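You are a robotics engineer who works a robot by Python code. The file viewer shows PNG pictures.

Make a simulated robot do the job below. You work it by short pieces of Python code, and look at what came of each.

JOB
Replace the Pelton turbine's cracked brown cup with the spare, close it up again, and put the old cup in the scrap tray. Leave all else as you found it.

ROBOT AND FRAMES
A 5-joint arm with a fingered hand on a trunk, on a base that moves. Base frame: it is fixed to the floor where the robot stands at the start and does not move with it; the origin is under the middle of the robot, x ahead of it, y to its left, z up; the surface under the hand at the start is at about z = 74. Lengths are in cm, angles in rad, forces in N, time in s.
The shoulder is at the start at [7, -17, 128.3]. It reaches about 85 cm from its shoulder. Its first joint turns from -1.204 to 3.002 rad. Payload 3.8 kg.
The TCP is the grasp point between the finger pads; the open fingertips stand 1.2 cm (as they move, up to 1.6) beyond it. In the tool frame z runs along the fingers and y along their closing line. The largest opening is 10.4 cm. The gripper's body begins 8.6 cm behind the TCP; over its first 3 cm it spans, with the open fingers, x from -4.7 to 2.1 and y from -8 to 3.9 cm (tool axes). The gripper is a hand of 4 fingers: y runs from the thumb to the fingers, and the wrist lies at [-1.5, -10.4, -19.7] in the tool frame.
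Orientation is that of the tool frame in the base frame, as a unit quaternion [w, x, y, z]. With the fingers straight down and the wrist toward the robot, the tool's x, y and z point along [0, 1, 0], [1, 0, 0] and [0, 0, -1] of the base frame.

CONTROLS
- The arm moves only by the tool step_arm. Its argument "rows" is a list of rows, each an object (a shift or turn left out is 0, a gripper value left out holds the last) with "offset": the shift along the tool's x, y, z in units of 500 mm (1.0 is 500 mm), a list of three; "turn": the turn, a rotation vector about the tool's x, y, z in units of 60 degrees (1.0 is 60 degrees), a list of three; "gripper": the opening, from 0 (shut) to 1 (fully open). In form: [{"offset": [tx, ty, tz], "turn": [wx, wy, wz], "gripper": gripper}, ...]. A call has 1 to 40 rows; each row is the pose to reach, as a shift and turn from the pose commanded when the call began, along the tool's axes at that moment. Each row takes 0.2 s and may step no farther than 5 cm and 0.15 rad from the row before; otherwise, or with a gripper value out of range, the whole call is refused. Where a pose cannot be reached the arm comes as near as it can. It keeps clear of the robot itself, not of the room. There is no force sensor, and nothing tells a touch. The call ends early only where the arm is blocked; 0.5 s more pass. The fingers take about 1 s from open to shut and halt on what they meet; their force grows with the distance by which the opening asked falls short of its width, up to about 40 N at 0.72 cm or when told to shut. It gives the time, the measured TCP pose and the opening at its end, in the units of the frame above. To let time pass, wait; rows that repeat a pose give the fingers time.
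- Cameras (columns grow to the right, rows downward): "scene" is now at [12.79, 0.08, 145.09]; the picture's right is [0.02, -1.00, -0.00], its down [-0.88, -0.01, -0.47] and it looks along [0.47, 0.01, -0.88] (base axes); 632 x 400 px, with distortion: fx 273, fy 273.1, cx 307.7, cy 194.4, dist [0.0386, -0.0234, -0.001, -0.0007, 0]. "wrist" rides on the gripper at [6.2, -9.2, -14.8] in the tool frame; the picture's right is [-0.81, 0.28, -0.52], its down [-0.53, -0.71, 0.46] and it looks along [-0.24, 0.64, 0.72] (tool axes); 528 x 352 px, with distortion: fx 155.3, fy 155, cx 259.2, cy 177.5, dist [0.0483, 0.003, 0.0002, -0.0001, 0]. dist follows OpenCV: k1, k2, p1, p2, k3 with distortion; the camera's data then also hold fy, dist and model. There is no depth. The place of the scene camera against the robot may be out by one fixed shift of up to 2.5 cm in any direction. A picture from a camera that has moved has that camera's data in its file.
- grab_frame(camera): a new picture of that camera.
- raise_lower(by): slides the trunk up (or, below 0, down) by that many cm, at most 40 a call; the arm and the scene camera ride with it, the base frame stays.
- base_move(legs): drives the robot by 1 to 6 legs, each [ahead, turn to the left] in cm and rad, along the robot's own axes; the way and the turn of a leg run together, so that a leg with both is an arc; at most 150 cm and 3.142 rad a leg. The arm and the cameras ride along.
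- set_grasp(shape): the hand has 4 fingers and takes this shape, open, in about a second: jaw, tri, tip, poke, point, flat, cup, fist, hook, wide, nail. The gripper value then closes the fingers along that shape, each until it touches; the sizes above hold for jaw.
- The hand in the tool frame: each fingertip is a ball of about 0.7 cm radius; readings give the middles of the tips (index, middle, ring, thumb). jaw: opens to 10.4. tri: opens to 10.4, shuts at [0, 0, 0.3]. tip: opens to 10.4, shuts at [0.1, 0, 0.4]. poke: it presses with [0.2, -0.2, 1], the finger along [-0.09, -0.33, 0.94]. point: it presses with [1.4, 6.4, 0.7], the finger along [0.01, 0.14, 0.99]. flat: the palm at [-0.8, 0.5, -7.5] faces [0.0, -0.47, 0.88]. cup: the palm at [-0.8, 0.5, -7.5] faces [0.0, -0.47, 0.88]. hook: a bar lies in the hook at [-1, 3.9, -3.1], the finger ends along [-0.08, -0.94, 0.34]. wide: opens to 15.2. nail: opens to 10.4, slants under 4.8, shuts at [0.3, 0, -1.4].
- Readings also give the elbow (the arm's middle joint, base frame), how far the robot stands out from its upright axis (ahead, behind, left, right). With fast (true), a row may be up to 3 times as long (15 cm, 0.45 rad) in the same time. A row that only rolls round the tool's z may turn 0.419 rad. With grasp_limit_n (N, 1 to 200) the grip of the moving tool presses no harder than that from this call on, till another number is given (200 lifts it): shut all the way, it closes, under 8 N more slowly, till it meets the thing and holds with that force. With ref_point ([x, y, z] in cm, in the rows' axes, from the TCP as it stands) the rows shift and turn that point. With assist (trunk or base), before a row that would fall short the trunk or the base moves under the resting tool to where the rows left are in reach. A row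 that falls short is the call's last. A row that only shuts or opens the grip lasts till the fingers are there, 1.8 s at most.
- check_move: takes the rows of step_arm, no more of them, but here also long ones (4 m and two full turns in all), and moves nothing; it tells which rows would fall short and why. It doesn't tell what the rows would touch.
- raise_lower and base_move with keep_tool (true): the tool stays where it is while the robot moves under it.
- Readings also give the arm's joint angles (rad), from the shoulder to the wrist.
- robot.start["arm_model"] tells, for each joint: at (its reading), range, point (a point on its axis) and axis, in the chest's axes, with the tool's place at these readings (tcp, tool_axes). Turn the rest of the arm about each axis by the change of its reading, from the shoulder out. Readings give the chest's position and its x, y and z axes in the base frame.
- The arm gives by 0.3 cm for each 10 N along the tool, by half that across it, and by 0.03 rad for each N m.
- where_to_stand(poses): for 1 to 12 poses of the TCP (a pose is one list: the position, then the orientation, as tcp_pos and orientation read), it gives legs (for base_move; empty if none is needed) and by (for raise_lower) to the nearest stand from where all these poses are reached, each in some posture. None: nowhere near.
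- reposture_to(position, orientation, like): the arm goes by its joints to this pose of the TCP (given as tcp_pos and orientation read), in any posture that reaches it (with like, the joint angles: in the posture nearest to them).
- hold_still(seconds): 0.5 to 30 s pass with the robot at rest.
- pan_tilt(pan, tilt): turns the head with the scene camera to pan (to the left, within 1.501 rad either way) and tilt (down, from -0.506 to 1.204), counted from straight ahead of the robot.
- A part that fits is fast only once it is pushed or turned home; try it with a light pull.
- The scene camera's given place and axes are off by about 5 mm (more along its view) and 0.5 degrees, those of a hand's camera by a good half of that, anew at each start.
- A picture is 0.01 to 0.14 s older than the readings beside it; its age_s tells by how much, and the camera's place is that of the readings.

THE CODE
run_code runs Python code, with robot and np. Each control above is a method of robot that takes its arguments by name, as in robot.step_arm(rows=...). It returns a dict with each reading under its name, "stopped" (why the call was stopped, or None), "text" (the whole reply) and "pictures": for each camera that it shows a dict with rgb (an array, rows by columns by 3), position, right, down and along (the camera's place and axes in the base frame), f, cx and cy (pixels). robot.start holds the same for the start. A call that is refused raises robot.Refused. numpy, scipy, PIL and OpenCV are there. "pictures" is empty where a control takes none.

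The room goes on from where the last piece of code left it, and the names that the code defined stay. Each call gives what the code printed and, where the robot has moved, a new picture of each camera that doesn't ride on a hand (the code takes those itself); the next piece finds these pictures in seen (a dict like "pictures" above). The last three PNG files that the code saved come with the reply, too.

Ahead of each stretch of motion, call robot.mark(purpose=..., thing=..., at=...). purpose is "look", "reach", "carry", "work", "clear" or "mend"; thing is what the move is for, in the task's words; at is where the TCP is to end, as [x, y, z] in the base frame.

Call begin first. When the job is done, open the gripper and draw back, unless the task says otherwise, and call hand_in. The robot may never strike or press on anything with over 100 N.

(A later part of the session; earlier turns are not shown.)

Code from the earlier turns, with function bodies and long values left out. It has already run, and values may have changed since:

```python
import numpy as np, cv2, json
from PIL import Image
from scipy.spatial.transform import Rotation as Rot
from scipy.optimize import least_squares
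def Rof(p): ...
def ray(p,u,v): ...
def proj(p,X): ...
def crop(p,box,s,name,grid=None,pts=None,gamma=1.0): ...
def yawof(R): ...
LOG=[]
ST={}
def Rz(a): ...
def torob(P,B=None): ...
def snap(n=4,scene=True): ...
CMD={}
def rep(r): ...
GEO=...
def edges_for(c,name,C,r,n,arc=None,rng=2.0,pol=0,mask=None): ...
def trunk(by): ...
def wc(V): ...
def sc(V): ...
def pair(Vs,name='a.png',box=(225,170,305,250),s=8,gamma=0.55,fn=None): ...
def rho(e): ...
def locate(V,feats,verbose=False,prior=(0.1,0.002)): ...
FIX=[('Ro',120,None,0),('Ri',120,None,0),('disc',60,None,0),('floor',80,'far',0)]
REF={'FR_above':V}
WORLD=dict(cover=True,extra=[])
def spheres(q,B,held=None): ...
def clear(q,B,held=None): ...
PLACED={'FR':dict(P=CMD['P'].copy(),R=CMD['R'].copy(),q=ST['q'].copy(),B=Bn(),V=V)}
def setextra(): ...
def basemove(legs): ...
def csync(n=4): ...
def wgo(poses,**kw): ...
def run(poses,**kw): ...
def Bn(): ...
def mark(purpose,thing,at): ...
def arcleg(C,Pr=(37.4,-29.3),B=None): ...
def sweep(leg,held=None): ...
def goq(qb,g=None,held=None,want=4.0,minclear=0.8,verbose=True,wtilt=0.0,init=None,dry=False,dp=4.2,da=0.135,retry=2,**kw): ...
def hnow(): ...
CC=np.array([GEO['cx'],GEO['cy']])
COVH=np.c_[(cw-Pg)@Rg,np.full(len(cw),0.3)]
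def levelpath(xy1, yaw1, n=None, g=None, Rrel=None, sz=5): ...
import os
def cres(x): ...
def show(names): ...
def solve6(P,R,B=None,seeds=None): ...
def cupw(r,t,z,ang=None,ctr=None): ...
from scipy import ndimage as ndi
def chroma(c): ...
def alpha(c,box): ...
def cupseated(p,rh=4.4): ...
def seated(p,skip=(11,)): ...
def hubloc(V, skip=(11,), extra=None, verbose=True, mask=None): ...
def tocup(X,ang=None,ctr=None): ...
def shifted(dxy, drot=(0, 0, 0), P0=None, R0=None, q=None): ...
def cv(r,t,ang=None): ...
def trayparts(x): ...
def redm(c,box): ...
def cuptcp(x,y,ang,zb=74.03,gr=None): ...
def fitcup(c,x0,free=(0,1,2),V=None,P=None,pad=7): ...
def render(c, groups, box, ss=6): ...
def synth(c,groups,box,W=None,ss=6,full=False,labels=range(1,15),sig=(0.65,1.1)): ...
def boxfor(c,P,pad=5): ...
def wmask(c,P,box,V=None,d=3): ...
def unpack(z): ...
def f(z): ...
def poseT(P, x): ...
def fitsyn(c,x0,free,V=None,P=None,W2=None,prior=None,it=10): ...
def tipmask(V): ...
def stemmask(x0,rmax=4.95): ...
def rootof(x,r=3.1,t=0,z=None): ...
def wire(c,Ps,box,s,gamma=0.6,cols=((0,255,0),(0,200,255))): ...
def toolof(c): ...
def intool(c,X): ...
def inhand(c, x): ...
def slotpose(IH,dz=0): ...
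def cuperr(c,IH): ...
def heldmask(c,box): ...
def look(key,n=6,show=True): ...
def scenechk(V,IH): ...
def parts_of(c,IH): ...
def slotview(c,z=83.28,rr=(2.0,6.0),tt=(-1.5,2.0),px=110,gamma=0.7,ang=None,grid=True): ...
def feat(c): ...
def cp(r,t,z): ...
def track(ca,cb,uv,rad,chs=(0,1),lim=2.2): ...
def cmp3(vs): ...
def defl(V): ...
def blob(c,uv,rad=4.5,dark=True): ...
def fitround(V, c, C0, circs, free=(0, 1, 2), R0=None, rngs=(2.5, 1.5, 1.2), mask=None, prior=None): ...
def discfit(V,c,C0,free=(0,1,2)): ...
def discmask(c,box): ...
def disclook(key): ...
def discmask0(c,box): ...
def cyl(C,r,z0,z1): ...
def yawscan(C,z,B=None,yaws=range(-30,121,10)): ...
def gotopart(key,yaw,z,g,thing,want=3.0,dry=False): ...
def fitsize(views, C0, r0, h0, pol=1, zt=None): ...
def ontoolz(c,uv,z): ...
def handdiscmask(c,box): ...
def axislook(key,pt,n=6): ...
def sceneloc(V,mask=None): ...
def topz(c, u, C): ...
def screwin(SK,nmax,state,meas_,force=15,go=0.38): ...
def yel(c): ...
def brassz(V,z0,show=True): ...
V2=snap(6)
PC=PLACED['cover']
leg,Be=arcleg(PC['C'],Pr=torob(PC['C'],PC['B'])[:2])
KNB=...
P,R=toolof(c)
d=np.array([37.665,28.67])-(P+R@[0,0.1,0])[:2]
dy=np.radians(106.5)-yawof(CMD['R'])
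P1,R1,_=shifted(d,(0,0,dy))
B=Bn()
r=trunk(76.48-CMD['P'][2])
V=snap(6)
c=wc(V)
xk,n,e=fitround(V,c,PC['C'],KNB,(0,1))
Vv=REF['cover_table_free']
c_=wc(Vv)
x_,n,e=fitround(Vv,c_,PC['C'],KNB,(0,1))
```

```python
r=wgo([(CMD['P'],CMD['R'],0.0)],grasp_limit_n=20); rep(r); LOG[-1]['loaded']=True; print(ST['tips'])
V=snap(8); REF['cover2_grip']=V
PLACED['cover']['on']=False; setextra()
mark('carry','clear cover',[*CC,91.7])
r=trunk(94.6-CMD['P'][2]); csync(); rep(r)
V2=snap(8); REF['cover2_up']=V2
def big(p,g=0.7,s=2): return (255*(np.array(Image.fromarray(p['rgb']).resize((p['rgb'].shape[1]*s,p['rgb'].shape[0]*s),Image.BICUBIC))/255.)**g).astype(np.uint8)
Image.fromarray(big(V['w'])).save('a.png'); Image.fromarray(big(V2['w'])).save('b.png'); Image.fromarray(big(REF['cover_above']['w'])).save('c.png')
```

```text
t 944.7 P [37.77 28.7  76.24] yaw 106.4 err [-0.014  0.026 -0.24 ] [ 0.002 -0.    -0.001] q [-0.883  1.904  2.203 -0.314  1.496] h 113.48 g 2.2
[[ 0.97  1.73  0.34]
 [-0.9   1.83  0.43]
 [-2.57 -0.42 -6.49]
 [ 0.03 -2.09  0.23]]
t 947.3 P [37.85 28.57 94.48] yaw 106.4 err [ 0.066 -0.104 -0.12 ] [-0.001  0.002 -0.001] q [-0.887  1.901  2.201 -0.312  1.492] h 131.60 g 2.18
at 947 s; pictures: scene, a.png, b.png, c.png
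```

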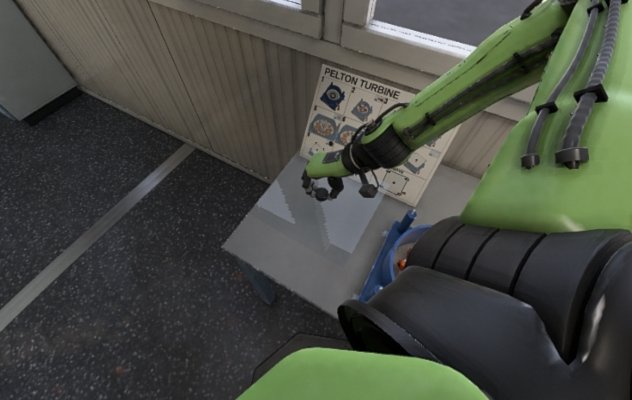

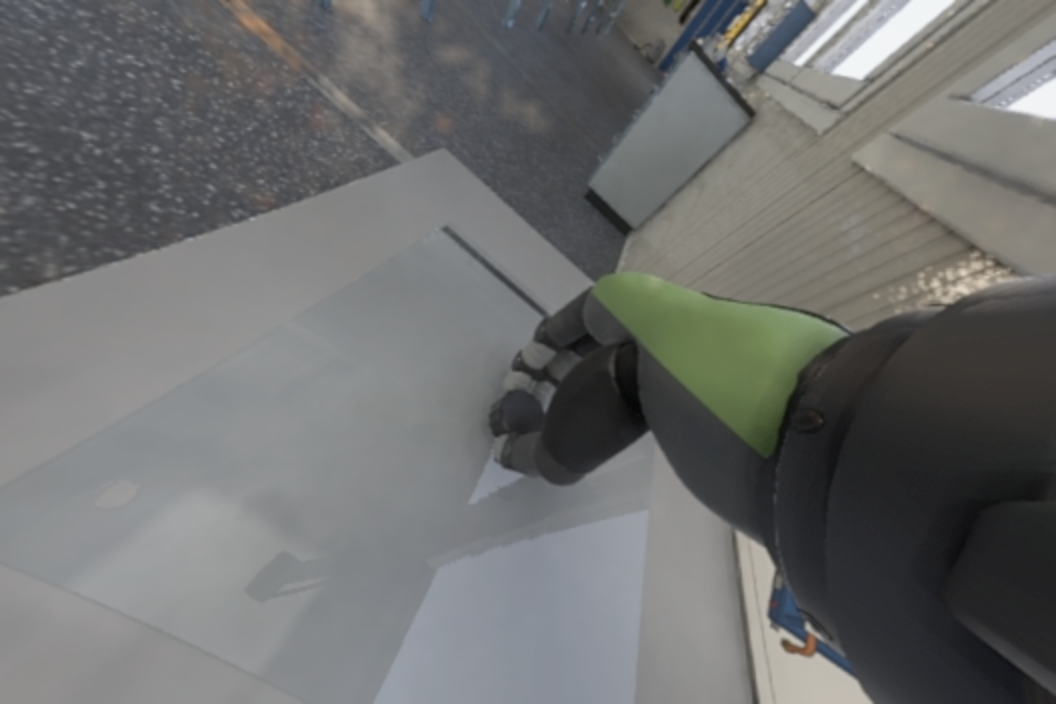

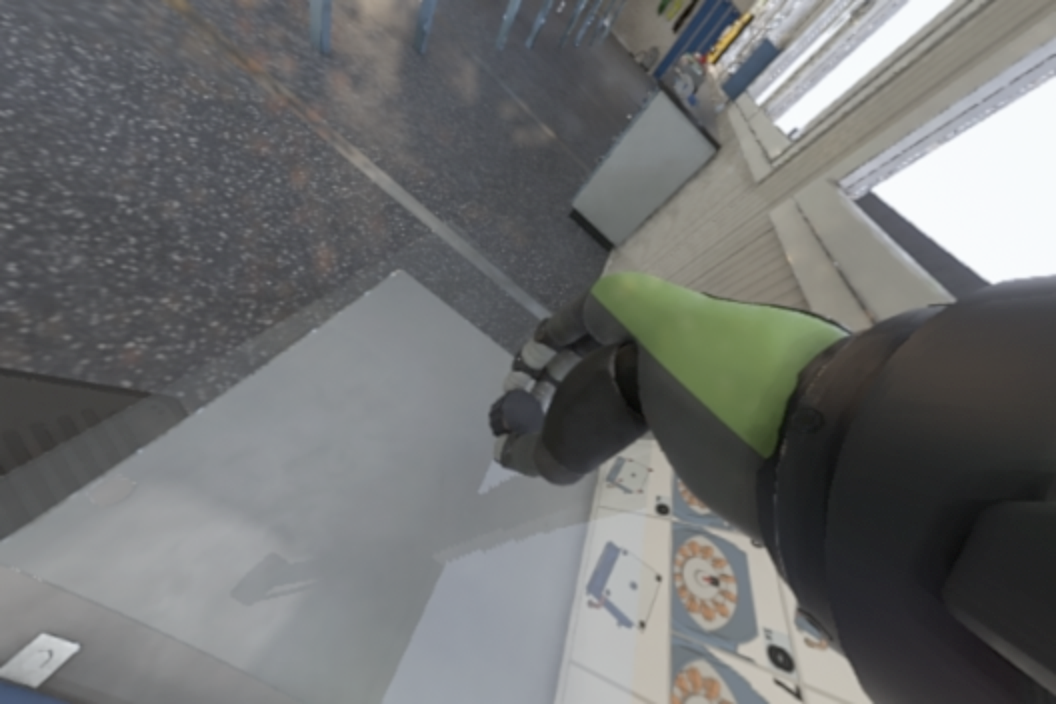

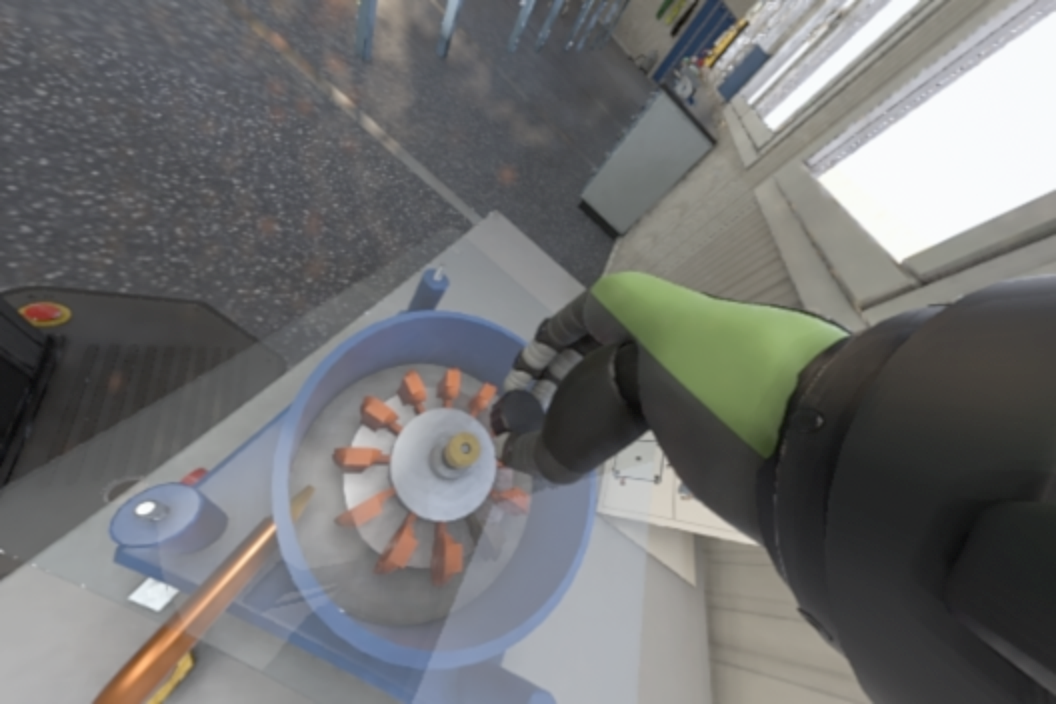

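```python
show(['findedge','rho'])
def covR(x): return Rot.from_rotvec([x[4],x[5],0]).as_matrix()@Rz(x[3])
def covpts(a,n=40,t=0.0):
    s=np.linspace(-0.93,0.93,n)*a; o=np.full(n,a)
    X=np.vstack([np.c_[o,s],np.c_[-s,o],np.c_[-o,-s],np.c_[s,-o]]); N=np.repeat([[1,0],[0,1],[-1,0],[0,-1]],n,0)
    return np.c_[X,np.full(len(X),t)],np.c_[N,np.zeros(len(N))]
def enh(p,s=2,sig=12,gain=4):
    a=p['rgb'].astype(np.float32); b=cv2.GaussianBlur(a,(0,0),sig); return cv2.resize((128+gain*(a-b)).clip(0,255).astype(np.uint8),None,fx=s,fy=s,interpolation=cv2.INTER_CUBIC)
def covdraw(c,x,a=12.4,s=2,box=None,gain=4):
    im=enh(c,s,gain=gain); X,N=covpts(a,12); R=covR(x); pts=[X@R.T+x[:3]]+[(cyl([sx*10.465,sy*10.465],0.38,0,0)[::8])@R.T+x[:3] for sx in (-1,1) for sy in (-1,1)]
    W=np.vstack(pts); W=W[(W-c['position'])@c['along']>2]
    for u in proj(c,W):
        if np.abs(u).max()<2000: cv2.circle(im,(int((u[0]+.5)*s),int((u[1]+.5)*s)),2,(0,255,0),-1)
    return im if box is None else im[box[1]*s:box[3]*s,box[0]*s:box[2]*s]
V=REF['cover2_grip']; x0=np.array([37.7,28.63,74.5,0.166,0,0])
Image.fromarray(covdraw(wc(V),x0,s=3,box=(0,90,360,352))).save('a.png'); Image.fromarray(covdraw(sc(V),x0,s=7,box=(240,130,410,275))).save('b.png')
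V=REF['cover2_up']; x1=x0+[0.05,-0.1,18.1,0,0,0]; Image.fromarray(covdraw(sc(V),x1,s=7,box=(240,130,410,275))).save('c.png')
```

```text
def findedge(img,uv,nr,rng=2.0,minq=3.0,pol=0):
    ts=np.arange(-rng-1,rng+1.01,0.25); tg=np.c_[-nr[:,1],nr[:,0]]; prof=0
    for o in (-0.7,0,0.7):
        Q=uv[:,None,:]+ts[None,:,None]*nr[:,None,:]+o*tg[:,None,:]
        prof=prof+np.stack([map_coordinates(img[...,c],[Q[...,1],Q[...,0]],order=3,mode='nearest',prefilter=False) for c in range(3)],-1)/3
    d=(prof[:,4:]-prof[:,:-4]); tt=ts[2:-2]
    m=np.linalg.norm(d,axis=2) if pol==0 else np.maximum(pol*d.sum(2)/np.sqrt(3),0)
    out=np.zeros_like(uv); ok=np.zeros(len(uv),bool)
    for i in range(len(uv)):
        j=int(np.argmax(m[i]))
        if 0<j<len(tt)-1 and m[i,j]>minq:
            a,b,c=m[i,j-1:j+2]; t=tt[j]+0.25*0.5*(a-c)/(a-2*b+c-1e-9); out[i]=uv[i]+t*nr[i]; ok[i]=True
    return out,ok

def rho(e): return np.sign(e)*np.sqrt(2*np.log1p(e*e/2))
at 947 s; pictures: a.png, b.png, c.png
```

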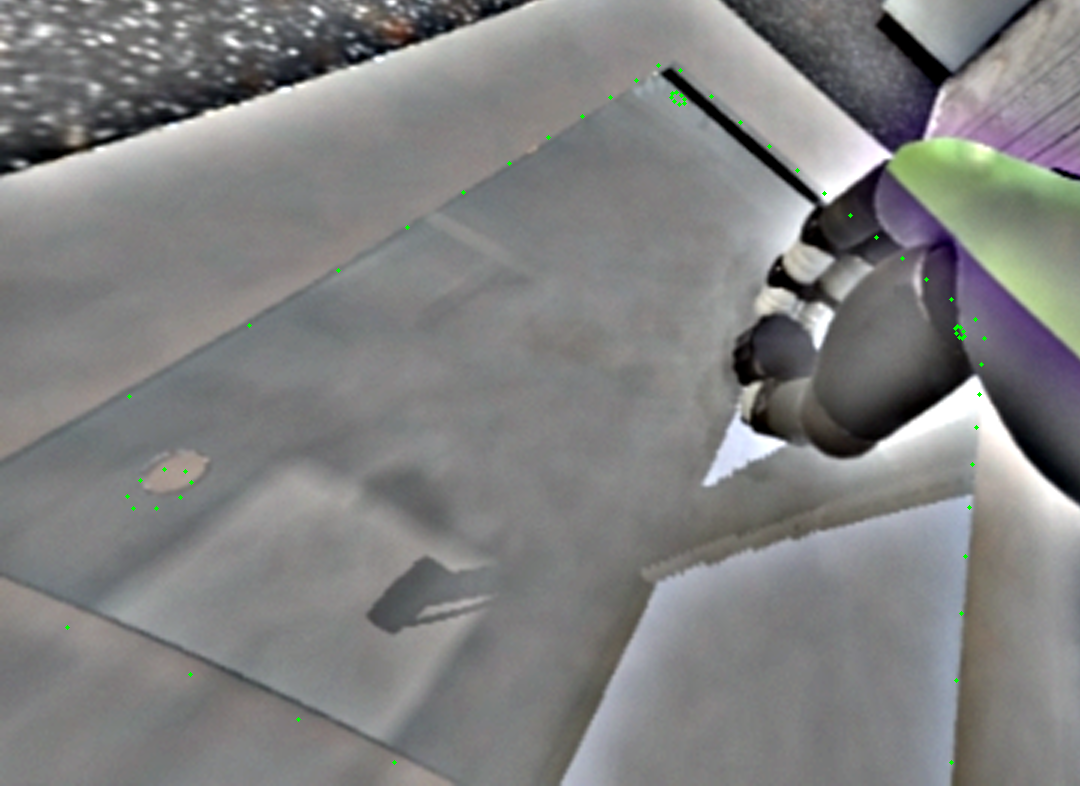

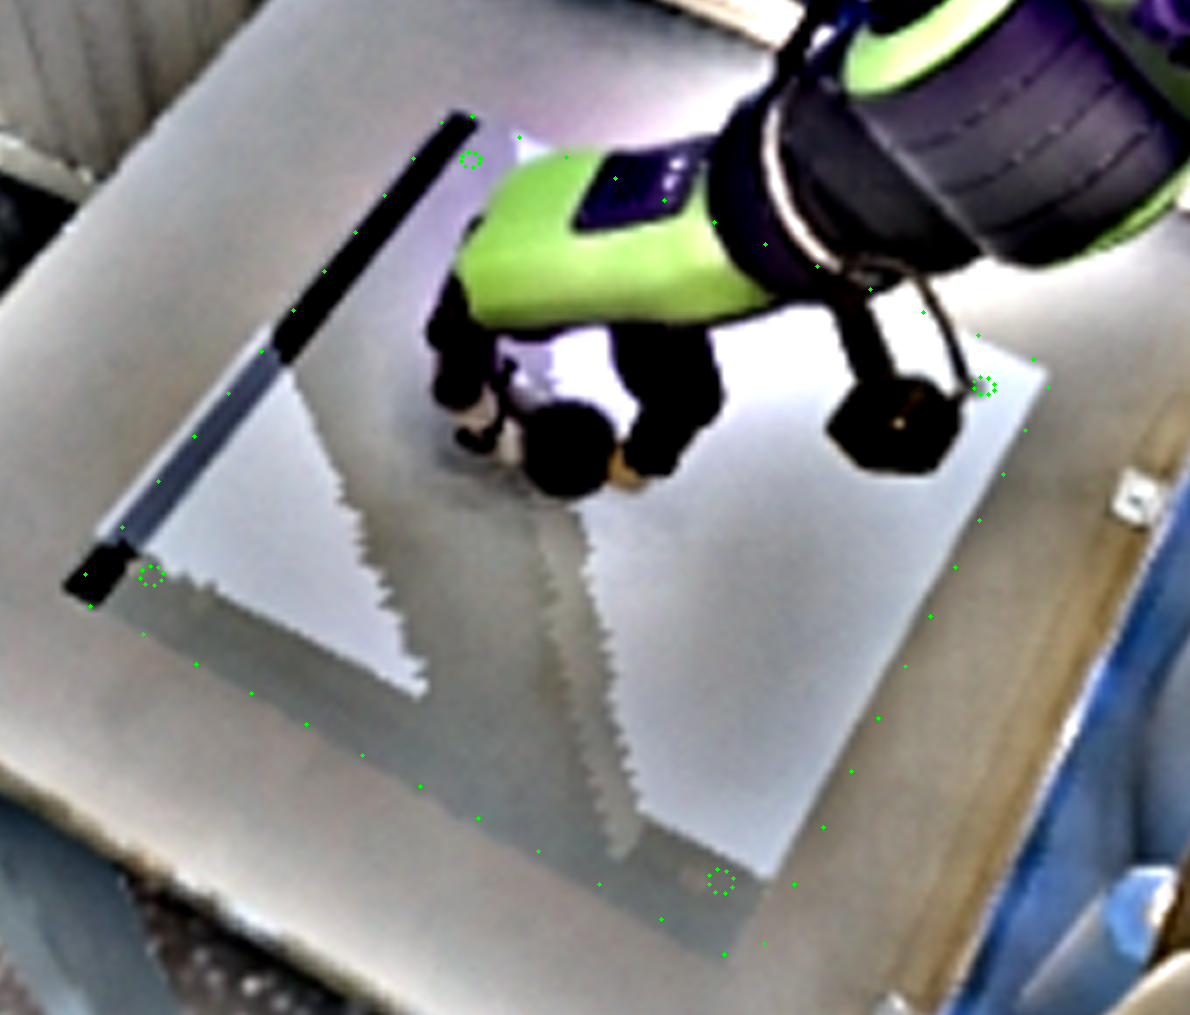

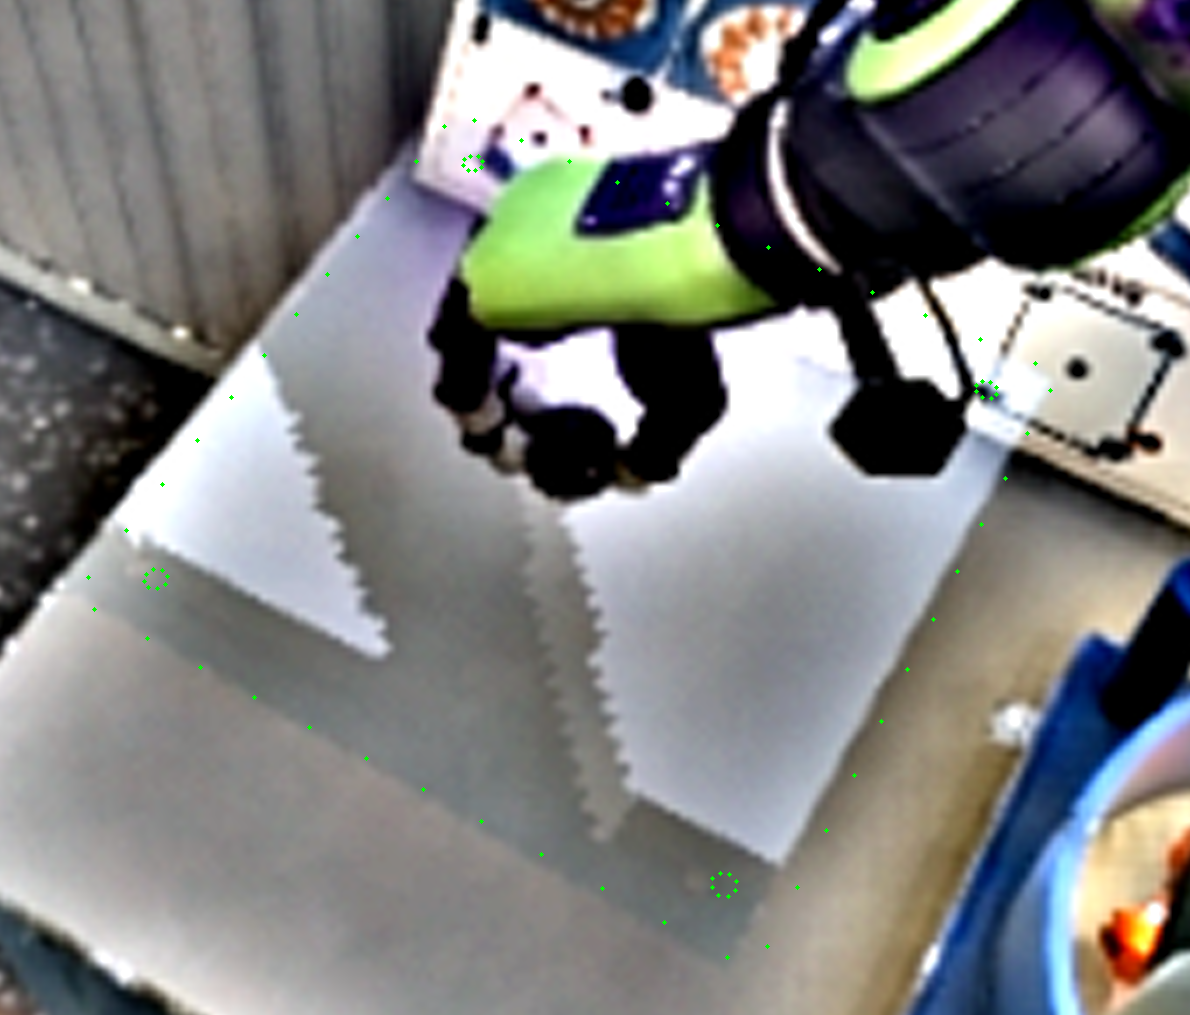

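```python
def handhide(V,c,cam):
    if cam=='w':
        def m(uv): return (uv[:,0]>3)&(uv[:,0]<524)&(uv[:,1]>3)&(uv[:,1]<348)&~((uv[:,0]>240)&(uv[:,1]>135)&(uv[:,1]<248)&((uv[:,1]>160)|(uv[:,0]>262)))&~((uv[:,0]>322+0.6*(uv[:,1]-215))&(uv[:,1]>130))
        return m
    B=V['B']; X,rad=spheres(V['q'],B); uvs=proj(c,X); rp=rad*c['f']/((X-c['position'])@c['along'])+3
    return lambda uv:(np.linalg.norm(uv[:,None]-uvs[None],axis=2)>rp[None]).all(1)
def covedges(V,c,cam,x,a,rng,minq=1.5):
    X,N=covpts(a,60); R=covR(x); W=X@R.T+x[:3]; k=(W-c['position'])@c['along']>3; X,N,W=X[k],N[k],W[k]
    uv=proj(c,W); tg=proj(c,W+0.01*np.cross([0,0,1],N)@R.T)-uv; tg/=np.linalg.norm(tg,axis=1)[:,None]; nr=np.c_[tg[:,1],-tg[:,0]]
    k=handhide(V,c,cam)(uv)&(uv[:,0]>4)&(uv[:,1]>4)&(uv[:,0]<c['rgb'].shape[1]-5)&(uv[:,1]<c['rgb'].shape[0]-5); X,N,uv,nr,tg=X[k],N[k],uv[k],nr[k],tg[k]
    img=c['rgb'].astype(float); ts=np.arange(-rng-1,rng+1.01,0.25); prof=0
    for o in (-3,-2,-1,0,1,2,3):
        Q=uv[:,None,:]+ts[None,:,None]*nr[:,None,:]+o*tg[:,None,:]; prof=prof+np.stack([ndi.map_coordinates(img[...,ch],[Q[...,1],Q[...,0]],order=3,mode='nearest',prefilter=False) for ch in range(3)],-1)/7
    d=prof[:,4:]-prof[:,:-4]; d=d-np.median(d,axis=1,keepdims=True)*(rng>1.9); m=np.linalg.norm(d,axis=2); tt=ts[2:-2]; j=m.argmax(1); ok=(j>0)&(j<len(tt)-1)&(m.max(1)>minq); j=j.clip(1,len(tt)-2); i=np.arange(len(j))
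    t=tt[j]+0.125*(m[i,j-1]-m[i,j+1])/(m[i,j-1]-2*m[i,j]+m[i,j+1]-1e-9)
    return X[ok]/a,(uv+t[:,None]*nr)[ok],nr[ok]
def fitcover(V,cams,x0,a=12.4,free=(0,1,2,3,4,5),fita=False,rngs=(6,3,2,1.5),sshift=0.3,verbose=True):
    x=np.array(x0,float); free=list(free); ds=np.zeros(3); a0=a
    for rng in rngs:
        E=[]
        for cam,c in cams:
            k=dict(c); k['position']=c['position']+(ds if cam=='s' else 0); E.append((cam,c)+covedges(V,k,cam,x,a,rng*(1 if cam=='w' else 0.7) if rng>2 else rng))
        def parts(y):
            z=x.copy(); z[free]=y[:len(free)]; aa=y[-4]; return [((proj(c,(X*aa)@covR(z).T+z[:3]-(y[-3:] if cam=='s' else 0))-uv)*nr).sum(1) for cam,c,X,uv,nr in E]
        f=lambda y:np.concatenate([rho(p/(0.3*max(1,rng/2))) for p in parts(y)]+[y[-3:]/sshift,[(y[-4]-a0)*(1 if fita else 1000)]])
        s=least_squares(f,np.r_[x[free],a,ds],x_scale='jac'); x[free]=s.x[:len(free)]; a=s.x[-4]; ds=s.x[-3:]
    if verbose: print('cover',x[:3].round(2),'yaw %.2f tilt'%np.degrees(x[3]),np.degrees(x[4:]).round(2),'a %.3f'%a,'ds',ds.round(2),[(len(p),np.median(np.abs(p)).round(2)) for p in parts(s.x)])
    return x,a,ds
for k,free,xx in (('cover_table_free',(0,1,3),x0),('cover2_down',(0,1,3),x0),('cover2_above',(0,1,3),x0),('cover2_grip',(0,1,2,3,4,5),x0-[0,0,0,0.03,0,0]),('cover2_up',(0,1,2,3,4,5),x1-[0,0,0,0.03,0,0])):
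    V=REF[k]; print(k); xx,a,ds=fitcover(V,[('w',wc(V)),('s',sc(V))],xx,free=free,fita=True); V['cov']=xx
V=REF['cover2_up']; Image.fromarray(covdraw(wc(V),xx,a,s=3,box=(0,90,360,352))).save('a.png')
```

```text
cover_table_free
cover [37.66 28.6  74.5 ] yaw 9.02 tilt [0. 0.] a 12.449 ds [ 0.17 -0.47  0.09] [(111, np.float64(0.15)), (159, np.float64(0.12))]
cover2_down
cover [37.7  28.61 74.5 ] yaw 9.06 tilt [0. 0.] a 12.434 ds [ 0.19 -0.46  0.03] [(115, np.float64(0.11)), (163, np.float64(0.09))]
cover2_above
cover [37.63 28.71 74.5 ] yaw 8.87 tilt [0. 0.] a 12.544 ds [-0.19 -0.51  0.58] [(186, np.float64(0.12)), (174, np.float64(0.11))]
cover2_grip
cover [37.16 27.77 75.74] yaw 8.30 tilt [ 0.4  -2.51] a 11.410 ds [ 0.65 -0.12  0.41] [(119, np.float64(0.25)), (160, np.float64(0.1))]
cover2_up
cover [37.51 28.64 92.19] yaw 8.22 tilt [-0.38 -1.94] a 12.602 ds [-0.35 -0.57 -0.38] [(121, np.float64(0.16)), (164, np.float64(0.12))]
at 947 s; pictures: a.png
```

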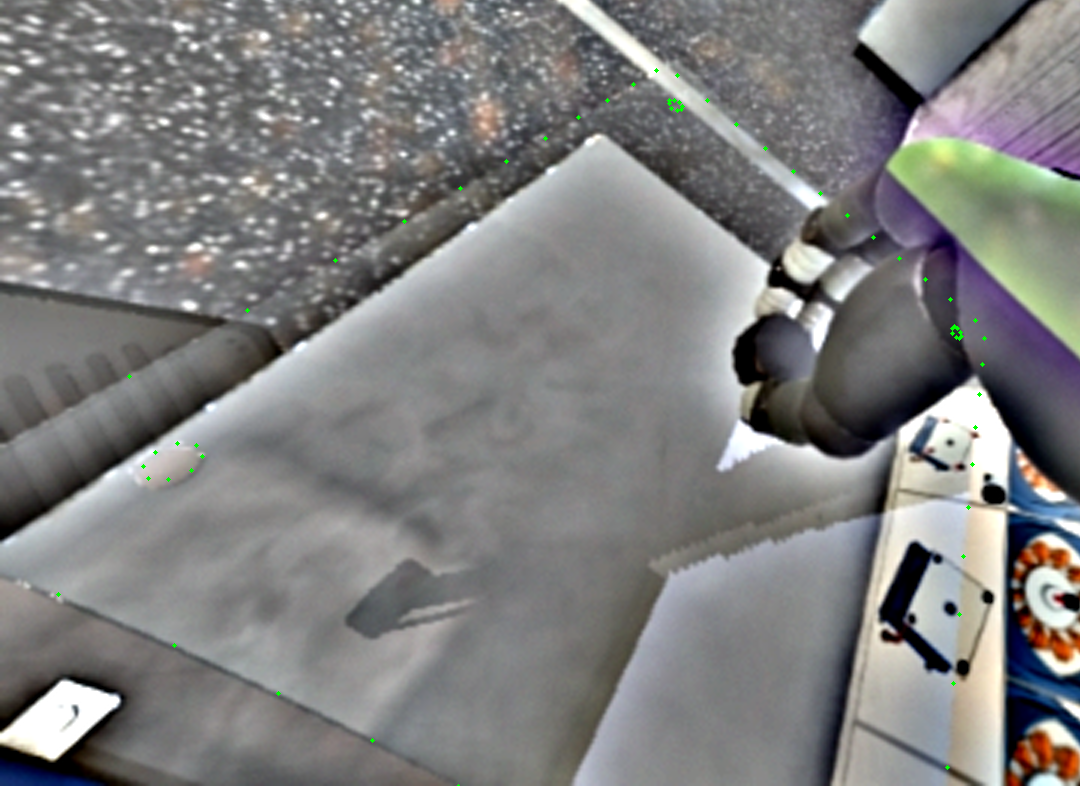

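```python
ACOV=12.44
def covtool(c,x):
    P,R=toolof(c); return R.T@(x[:3]-P),R.T@covR(x)
for k,xx in (('cover2_down',x0),('cover2_grip',REF['cover2_down']['cov']),('cover2_up',REF['cover2_up']['cov']),('cover_grip',[*CC,89.7,.166,0,0]),('cover_above',[*CC,93.35,.166,0,0]),('cover_table_held',x0)):
    V=REF[k]; print(k); c=wc(V) if k not in('cover_grip','cover_above') else locate(V,FIX); xx,a,ds=fitcover(V,[('w',c),('s',sc(V))],xx,ACOV,rngs=(5,3,2,1.5,1.2)); V['cov']=xx
    o,Rc=covtool(c,xx); print('    in tool',o.round(2),'normal px',proj(c,c['position']-10*covR(xx)[:,2])[0].round(1))
T=[]
for k in ('cover2_down','cover2_grip','cover2_up','cover_above'):
    V=REF[k]; c=wc(V); im=enh(c,6,gain=6)[260*6:315*6,105*6:175*6].copy(); u=proj(c,c['position']-10*covR(V['cov'])[:,2])[0]; cv2.circle(im,(int((u[0]-105+.5)*6),int((u[1]-260+.5)*6)),3,(0,255,0),-1); T.append(im)
Image.fromarray(np.hstack(T)).save('a.png')
```

```text
cover2_down
cover [37.65 28.63 74.47] yaw 9.01 tilt [ 0.31 -0.29] a 12.440 ds [ 0.08 -0.45  0.09] [(107, np.float64(0.08)), (161, np.float64(0.07))]
    in tool [0.09 0.01 1.97] normal px [144.4 279.6]
cover2_grip
cover [37.67 28.74 74.52] yaw 8.33 tilt [ 0.31 -0.56] a 12.440 ds [-0.25 -0.51  1.18] [(102, np.float64(0.14)), (166, np.float64(0.06))]
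    in tool [0.14 0.   1.88] normal px [145.6 280.3]
cover2_up
cover [37.46 28.5  92.4 ] yaw 8.21 tilt [-0.32 -2.  ] a 12.440 ds [-0.04 -0.46 -0.85] [(119, np.float64(0.16)), (163, np.float64(0.11))]
    in tool [0.5  0.01 2.07] normal px [147.4 286.3]
cover_grip
cover [41.46 -2.34 89.67] yaw 9.44 tilt [ 0.07 -0.03] a 12.440 ds [ 0.21 -0.25  0.12] [(116, np.float64(0.11)), (161, np.float64(0.1))]
    in tool [-0.03  0.05  1.93] normal px [141.9 281.2]
cover_above
cover [41.5  -2.38 93.38] yaw 7.91 tilt [-0.23 -0.84] a 12.440 ds [ 0.2  -0.23  0.01] [(117, np.float64(0.09)), (166, np.float64(0.14))]
    in tool [-0.02  0.04  1.96] normal px [143.1 284.2]
cover_table_held
cover [37.64 28.58 74.38] yaw 8.96 tilt [ 0.27 -0.11] a 12.440 ds [ 0.12 -0.52  0.02] [(101, np.float64(0.09)), (161, np.float64(0.12))]
    in tool [-0.03  0.02  1.92] normal px [143.7 279.5]
at 947 s; pictures: a.png
```

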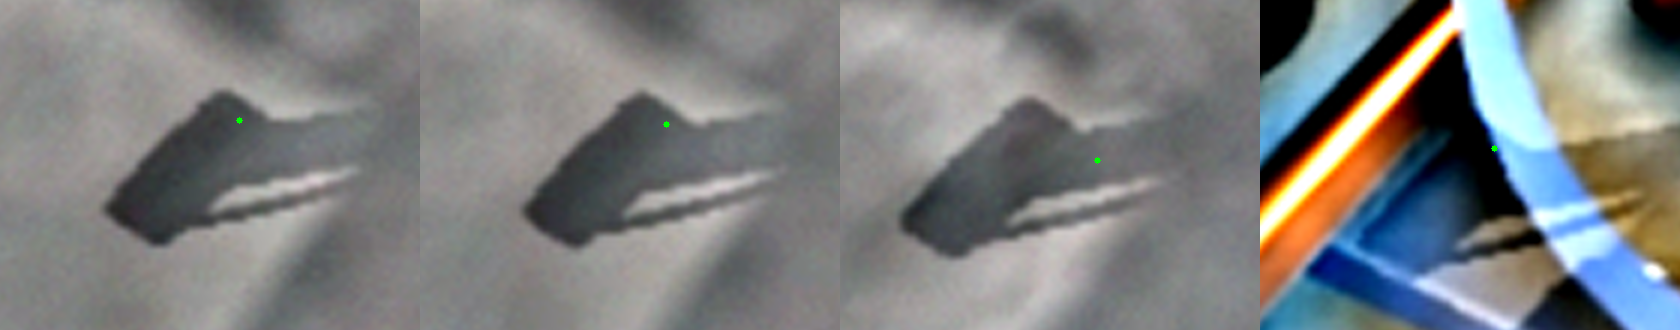

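```python
def hp(p,s1=0.8,s2=5):
    a=p['rgb'].astype(np.float32); return cv2.GaussianBlur(a,(0,0),s1)-cv2.GaussianBlur(a,(0,0),s2)
Vf=REF['cover2_down']; cf=wc(Vf); NPX=proj(cf,cf['position']-[0,0,10])[0]; print(NPX)
def grad(p): 
    a=cv2.GaussianBlur(p['rgb'].astype(np.float32).mean(2),(0,0),0.7); gx,gy=cv2.Sobel(a,cv2.CV_32F,1,0)/8,cv2.Sobel(a,cv2.CV_32F,0,1)/8; m=np.hypot(gx,gy); s=1/np.maximum(m/3.0,1); return np.dstack([gx*s,gy*s,0*gx])
MB=(118,272,168,304); MT=grad(Vf['w'])[MB[1]:MB[3],MB[0]:MB[2]]
def mirror(V):
    g=grad(V['w'])[MB[1]-25:MB[3]+25,MB[0]-25:MB[2]+25]; s=cv2.matchTemplate(g,MT,cv2.TM_CCORR); j,i=np.unravel_index(s.argmax(),s.shape)
    d=np.array([i-25+0.5*(s[j,i-1]-s[j,i+1])/(s[j,i-1]-2*s[j,i]+s[j,i+1]),j-25+0.5*(s[j-1,i]-s[j+1,i])/(s[j-1,i]-2*s[j,i]+s[j+1,i])]); return d,s.max()/(MT**2).sum()
for k in ('cover_table_free','cover2_grip','cover2_up','cover_grip','cover_above','cover_table_held'): print(k,mirror(REF[k]))
HH=10.465
def fitcover2(V,cw,cs_,x0,rngs=(4,2.5,1.5,1.2),sshift=0.3,usem=True,verbose=True,rh=0.42,ds0=(0.15,-0.35,0.05),wh=1.0):
    x=np.array(x0,float); ds=np.array(ds0,float); mp=NPX+mirror(V)[0]; a=ACOV; cams=[('w',cw)]+([('s',cs_)] if cs_ is not None else [])
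    if usem: n=-ray(cw,*mp); x[4],x[5]=-n[1],n[0]
    for rng in rngs:
        E=[]
        for cam,c in cams:
            k=dict(c); k['position']=c['position']+(ds if cam=='s' else 0); X,uv,nr=covedges(V,k,cam,x,a,rng*(1 if cam=='w' else 0.7) if rng>2 else rng); E.append((cam,c,X*a,uv,nr,1.0))
        R=covR(x); k=dict(cw); k['position']=R.T@(cw['position']-x[:3]); k['right'],k['down'],k['along']=Rof(cw)@R
        e=edges_for(k,'',np.array([-HH,-HH,0.]),rh,40,None,min(rng,2.5),0,None)
        if e is not None and len(e[0]): E.append(('w',cw,np.c_[-HH+rh*np.cos(e[0]),-HH+rh*np.sin(e[0]),0*e[0]],e[1],e[2],wh))
        km=lambda uv:(uv[:,0]<252)&(uv[:,1]<216)|(uv[:,1]<204)
        for dz,arc_ in ((2.25,'far'),(2.25-GEO['hk'],'near')):
            e=edges_for(k,'',np.array([0,0,dz]),GEO['rk'],48,arc_,min(rng,2.0),1,km)
            if e is not None and len(e[0]): E.append(('w',cw,np.c_[GEO['rk']*np.cos(e[0]),GEO['rk']*np.sin(e[0]),dz+0*e[0]],e[1],e[2],1.0))
        def parts(y): return [w*((proj(c,X@covR(y).T+y[:3]-(y[6:] if cam=='s' else 0))-uv)*nr).sum(1) for cam,c,X,uv,nr,w in E]
        f=lambda y:np.concatenate([rho(p/(0.3*max(1,rng/2))) for p in parts(y)]+[(y[6:]-ds0)/sshift,(proj(cw,cw['position']-10*covR(y)[:,2])[0]-mp)/(0.15 if usem else 100)])
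        s=least_squares(f,np.r_[x,ds],x_scale='jac'); x=s.x[:6]; ds=s.x[6:]
    if verbose: print('cover',x[:3].round(3),'yaw %.2f tilt'%np.degrees(x[3]),np.degrees(x[4:]).round(2),'ds',ds.round(2),[(len(p),float(np.median(np.abs(p)).round(2))) for p in parts(s.x)],'in tool',covtool(cw,x)[0].round(2))
    return x,ds
for k in ('cover2_down','cover2_grip','cover2_up','cover_grip','cover_above'):
    V=REF[k]; print(k); c=wc(V) if k not in('cover_grip','cover_above') else V['c']; xx=V['cov'].copy(); xx[:2]=toolof(c)[0][:2]; V['cov'],ds=fitcover2(V,c,sc(V),xx,usem=k not in('cover_grip','cover_above'))
T=[]
for k in ('cover2_down','cover2_up','cover_grip','cover_above'):
    V=REF[k]; c=wc(V) if k not in('cover_grip','cover_above') else V['c']; x=V['cov']; im=enh(c,9,gain=5 if 'cover2' in k else 1.5)[228*9:268*9,38*9:80*9].copy()
    for u in proj(c,cyl([-HH,-HH],0.42,0,0)[::4]@covR(x).T+x[:3]): cv2.circle(im,(int((u[0]-38+.5)*9),int((u[1]-228+.5)*9)),2,(0,255,0),-1)
    T.append(im)
Image.fromarray(np.hstack(T)).save('a.png')
```

```text
[142.264 280.148]
cover_table_free (array([0.125, 0.303]), np.float32(0.9307479))
cover2_grip (array([-1.073,  0.692]), np.float32(0.9331697))
cover2_up (array([-6.814,  1.962]), np.float32(0.8839902))
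cover_grip (array([-1.926,  1.828]), np.float32(0.80210525))
cover_above (array([-0.251,  5.053]), np.float32(0.72038907))
cover_table_held (array([-1.247,  0.664]), np.float32(0.93196046))
cover2_down
cover [37.69 28.65 74.48] yaw 9.01 tilt [ 0.02 -0.02] ds [ 0.17 -0.42  0.03] [(107, 0.09), (162, 0.1), (31, 0.61), (14, 0.19), (10, 0.11)] in tool [0.05 0.02 1.96]
cover2_grip
cover [37.753 28.786 74.559] yaw 8.39 tilt [-0.24  0.06] ds [-0.08 -0.43  1.1 ] [(98, 0.13), (166, 0.11), (30, 0.32), (14, 0.2), (10, 0.19)] in tool [0.05 0.03 1.85]
cover2_up
cover [37.861 28.654 92.624] yaw 8.23 tilt [-1.08  0.87] ds [ 0.56 -0.27 -0.58] [(110, 0.17), (164, 0.23), (21, 1.06), (14, 0.21), (10, 0.12)] in tool [0.08 0.04 1.85]
cover_grip
cover [41.447 -2.285 89.656] yaw 9.44 tilt [-0.03 -0.09] ds [ 0.2  -0.2   0.11] [(115, 0.12), (161, 0.1), (14, 0.87), (13, 0.08), (10, 0.09)] in tool [-0.03  0.11  1.94]
cover_above
cover [41.492 -2.311 93.377] yaw 7.89 tilt [-0.36 -0.85] ds [ 0.2  -0.16 -0.01] [(112, 0.14), (166, 0.15), (35, 0.56), (14, 0.09), (9, 0.23)] in tool [-0.04  0.11  1.97]
at 947 s; pictures: a.png
```

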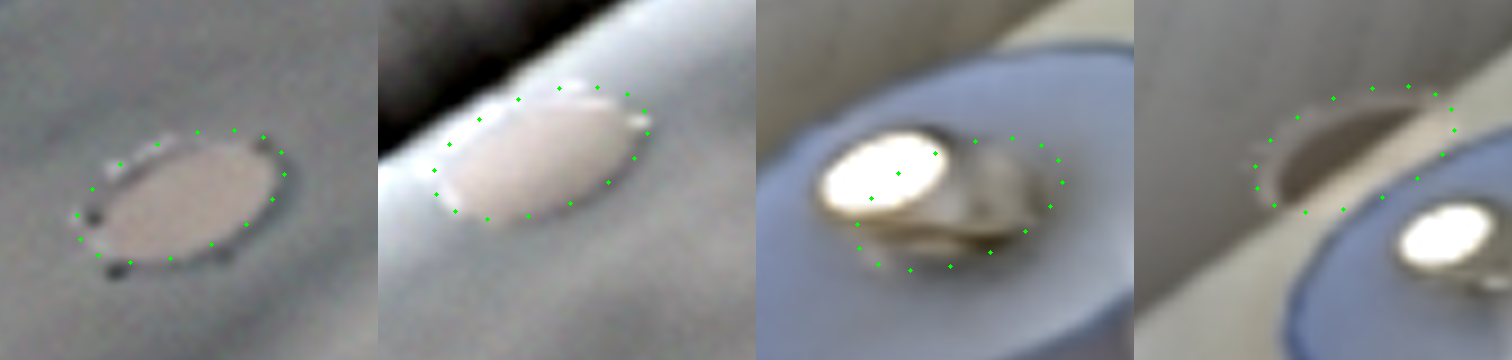

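```python
V=REF['cover2_up']; COVT=covtool(wc(V),V['cov'])
r=trunk(0.8); csync(); rep(r)
Pr=torob(CMD['P'])[:2]; leg,Be=arcleg(CC,Pr=Pr); print(Pr,leg,Be,'sweep',sweep(leg,COVH))
```

```text
t 947.9 P [37.77 28.68 95.44] yaw 106.6 err [-0.006 -0.023  0.136] [-0.001 -0.     0.001] q [-0.885  1.904  2.201 -0.312  1.496] h 132.45 g 2.18
[ 37.789 -29.043] [-13.29885333911573, -0.4502195098614381] [ -4.878 -13.515   0.893 132.35 ] sweep 1.5233178700965595
at 948 s; pictures: scene
```

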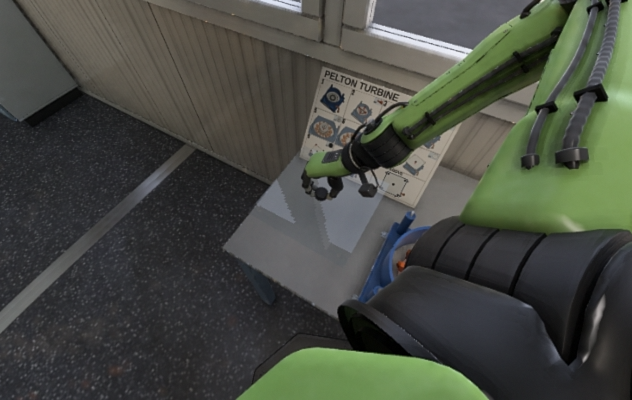

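```python
r=basemove([leg]); rep(r)
V=snap(8); REF['cover2_over']=V; c=locate(V,FIX,True); P,R=toolof(c); print(P,np.degrees(yawof(R)))
def covguess(c,T):
    P,R=toolof(c); Rc=R@T[1]; n=Rc[:,2]; Rt=Rot.from_rotvec([-n[1],n[0],0]).as_matrix(); Y=Rt.T@Rc
    return np.r_[P+R@T[0],np.arctan2(Y[1,0],Y[0,0]),-n[1],n[0]]
x=covguess(c,COVT); print(x,mirror(V)); x,ds=fitcover2(V,c,sc(V),x); V['cov']=x
Image.fromarray(covdraw(c,x,ACOV,s=3,box=(0,90,360,352),gain=2)).save('a.png')
```

```text
base [ -4.62  -13.29    0.885 132.47 ] 50.72994273725251
t 950.3 P [41.7  -2.45 95.32] yaw 80.4 err None None q [-0.883  1.904  2.203 -0.314  1.497] h 132.47 g 2.2
n 237 mad 0.1 dv [-0.089  0.016 -0.076  0.    -0.001 -0.   ] TCP [41.598 -2.438 95.235]
[41.692 -2.516 95.307] 80.177627247276
[41.623 -2.466 93.456 -0.315 -0.01   0.021] (array([-0.211,  0.919]), np.float32(0.6362949))
cover [41.629 -2.508 93.47 ] yaw -18.79 tilt [-0.26 -0.  ] ds [ 0.32 -0.24 -0.15] [(117, 0.05), (143, 0.19), (28, 0.36), (14, 0.08), (10, 0.13)] in tool [0.06 0.   1.84]
at 950 s; pictures: scene, a.png
```

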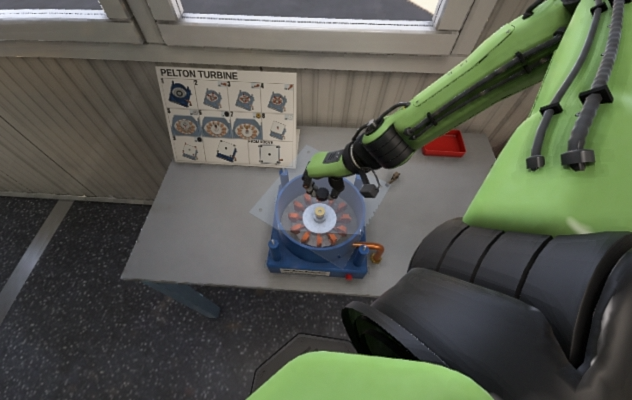

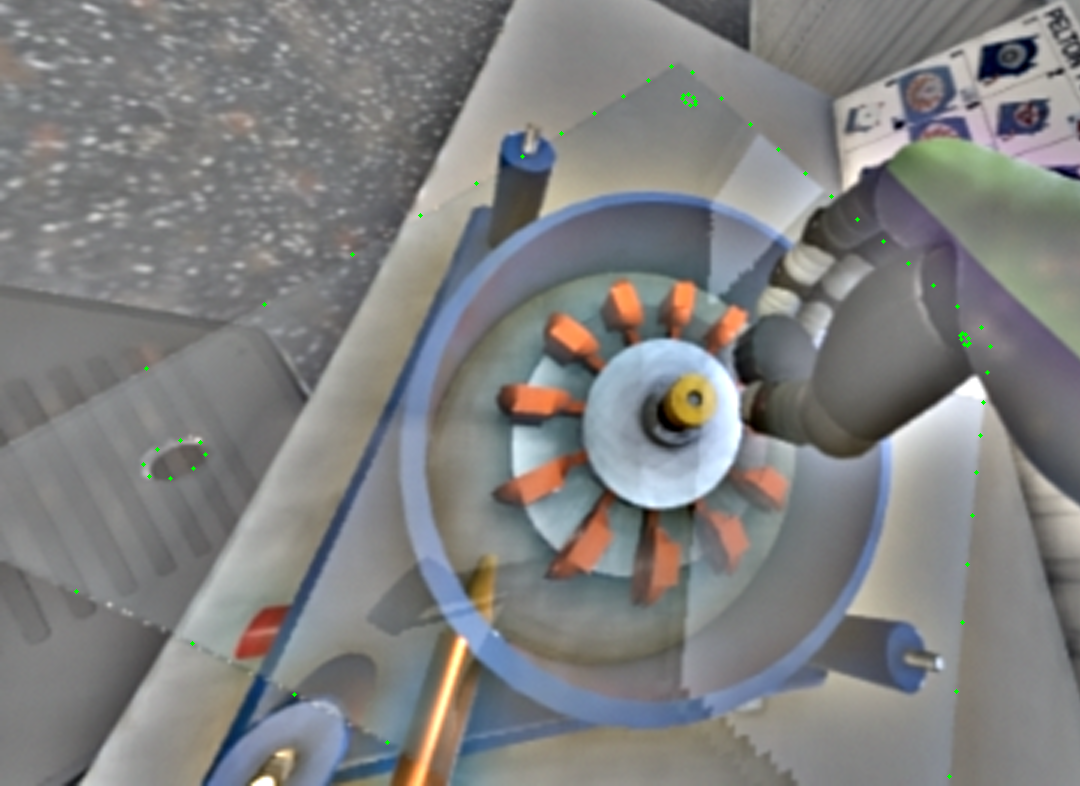

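```python
CT0=np.array([41.445,-2.285]); CY0=np.radians(9.47)
def covcorr(x,c,tilt=False):
    P,R=toolof(c); dyaw=CY0-x[3]; off=x[:2]-P[:2]; Pn=CT0-Rz(dyaw)[:2,:2]@off
    return Pn-P[:2],dyaw
d,dyaw=covcorr(x,c); print(d,np.degrees(dyaw))
ps,q=levelpath(CMD['P'][:2]+d,yawof(CMD['R'])+dyaw,n=9); print([round(p[0][2],2) for p in ps])
r=run(ps); rep(r)
def covlook(key,n=8,usem=True):
    V=snap(n); REF[key]=V; c=locate(V,FIX); x=covguess(c,COVT); m=mirror(V); x,ds=fitcover2(V,c,sc(V),x,usem=usem); V['cov']=x
    H=np.array([[sx*HH,sy*HH,-0.4] for sx,sy in ((1,-1),(1,1),(-1,1),(-1,-1))]); E=H@covR(x).T+x[:3]-(H*[1,1,0]@Rz(CY0).T+np.r_[CT0,0])
    print('  mirror',m[0].round(1),round(float(m[1]),2),'TCP',toolof(c)[0],'cmd',CMD['P'],'\n  holes FR,FL,NL,NR (dx,dy,z):',E.round(2).tolist()); return V,c,x
V,c,x=covlook('cover2_turned'); COVT=covtool(c,x)
Image.fromarray(covdraw(c,x,ACOV,s=3,box=(0,90,360,352),gain=2)).save('a.png')
```

```text
[-0.188  0.254] 28.258070254094502
[np.float64(95.25), np.float64(95.22), np.float64(95.21), np.float64(95.25), np.float64(95.34), np.float64(95.47), np.float64(95.62), np.float64(95.77), np.float64(95.89)]
t 952.3 P [41.41 -2.32 96.05] yaw 108.3 err [-0.015 -0.037  0.164] [ 0.002  0.002 -0.002] q [-0.899  2.019  2.039  0.134  1.203] h 132.51 g 2.2
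cover [41.382 -2.401 94.115] yaw 8.98 tilt [ 0.26 -0.04] ds [ 0.21 -0.24 -0.  ] [(117, 0.1), (147, 0.16), (29, 0.92), (13, 0.26), (10, 0.22)] in tool [ 0.06 -0.05  1.83]
  mirror [1.5 0.2] 0.68 TCP [41.432 -2.335 95.944] cmd [41.425 -2.283 95.886] 
  holes FR,FL,NL,NR (dx,dy,z): [[-0.14, -0.22, 93.69], [0.04, -0.19, 93.77], [0.01, -0.01, 93.75], [-0.17, -0.04, 93.66]]
at 952 s; pictures: scene, a.png
```

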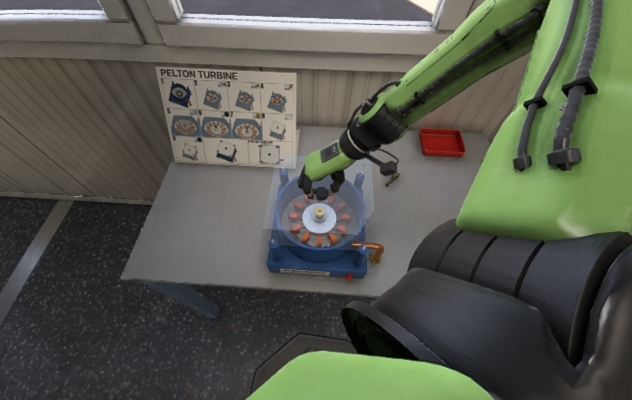

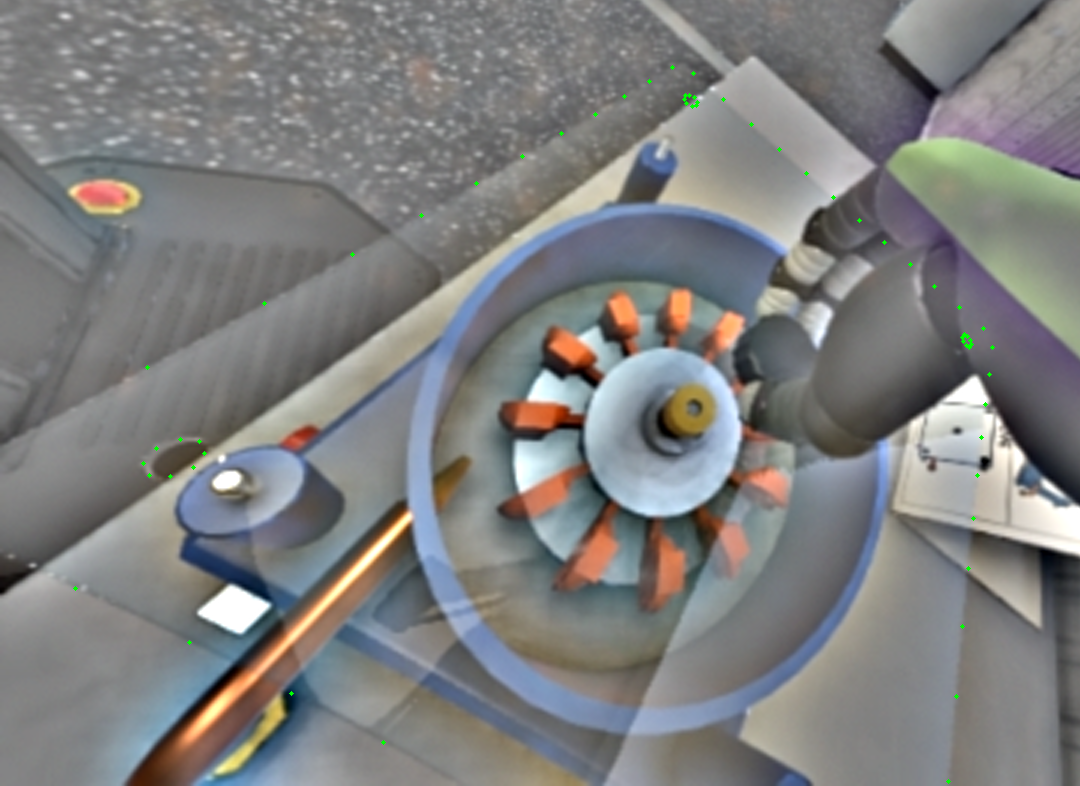

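```python
r=trunk(-2.3); csync(); rep(r)
V,c,x=covlook('cover2_low')
STUD={k:np.r_[CT0,0]+Rz(CY0)@[sx*HH,sy*HH,0] for k,(sx,sy) in dict(FR=(1,-1),FL=(1,1),NL=(-1,1),NR=(-1,-1)).items()}
def studpanel(V,c,x,cs_=None):
    T=[]
    for cam,k,name,hw,s in (('w',c,'NR',22,9),('w',c,'NL',11,18)):
        S=STUD[name]; u=proj(k,S+[0,0,91.0])[0]; x_,y_=int(u[0]),int(u[1]); bb=(x_-hw,y_-hw,x_+hw,y_+hw); crop(k,bb,s,'_t.png',10,gamma=0.8); im=np.array(Image.open('_t.png')); os.remove('_t.png')
        sx,sy=np.sign((S[:2]-CT0)@Rz(CY0)[:2,:2])
        for pts,col in ((cyl(S,0.25,91.0,91.0)[::4],(255,0,0)),(cyl([sx*HH,sy*HH],0.4,0,0)[::4]@covR(x).T+x[:3],(0,255,0))):
            for u in proj(k,pts): cv2.circle(im,(int((u[0]-bb[0]+.5)*s),int((u[1]-bb[1]+.5)*s)),2,col,-1)
        T.append(im)
    return np.hstack(T)
Image.fromarray(np.vstack([np.hstack([studpanel(V,c,x),studpanel(REF['cover2_turned'],REF['cover2_turned']['c'],REF['cover2_turned']['cov'])]),np.hstack([studpanel(REF[k],REF[k]['c'],REF[k]['cov']) for k in ('cover_grip','cover_above')])])).save('a.png')
```

```text
t 953.3 P [41.38 -2.19 93.76] yaw 108.2 err [-0.045  0.093  0.174] [ 0.002  0.    -0.004] q [-0.899  2.019  2.039  0.133  1.203] h 130.17 g 2.2
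cover [41.405 -2.401 91.832] yaw 8.71 tilt [0.09 0.03] ds [ 0.29 -0.18 -0.15] [(116, 0.11), (164, 0.15), (18, 0.36), (13, 0.23), (10, 0.21)] in tool [ 0.07 -0.05  1.83]
  mirror [ 0.9 -0. ] 0.72 TCP [41.465 -2.33  93.662] cmd [41.397 -2.309 93.639] 
  holes FR,FL,NL,NR (dx,dy,z): [[-0.15, -0.27, 91.41], [0.12, -0.23, 91.45], [0.07, 0.04, 91.45], [-0.2, -0.0, 91.42]]
at 953 s; pictures: scene, a.png
```

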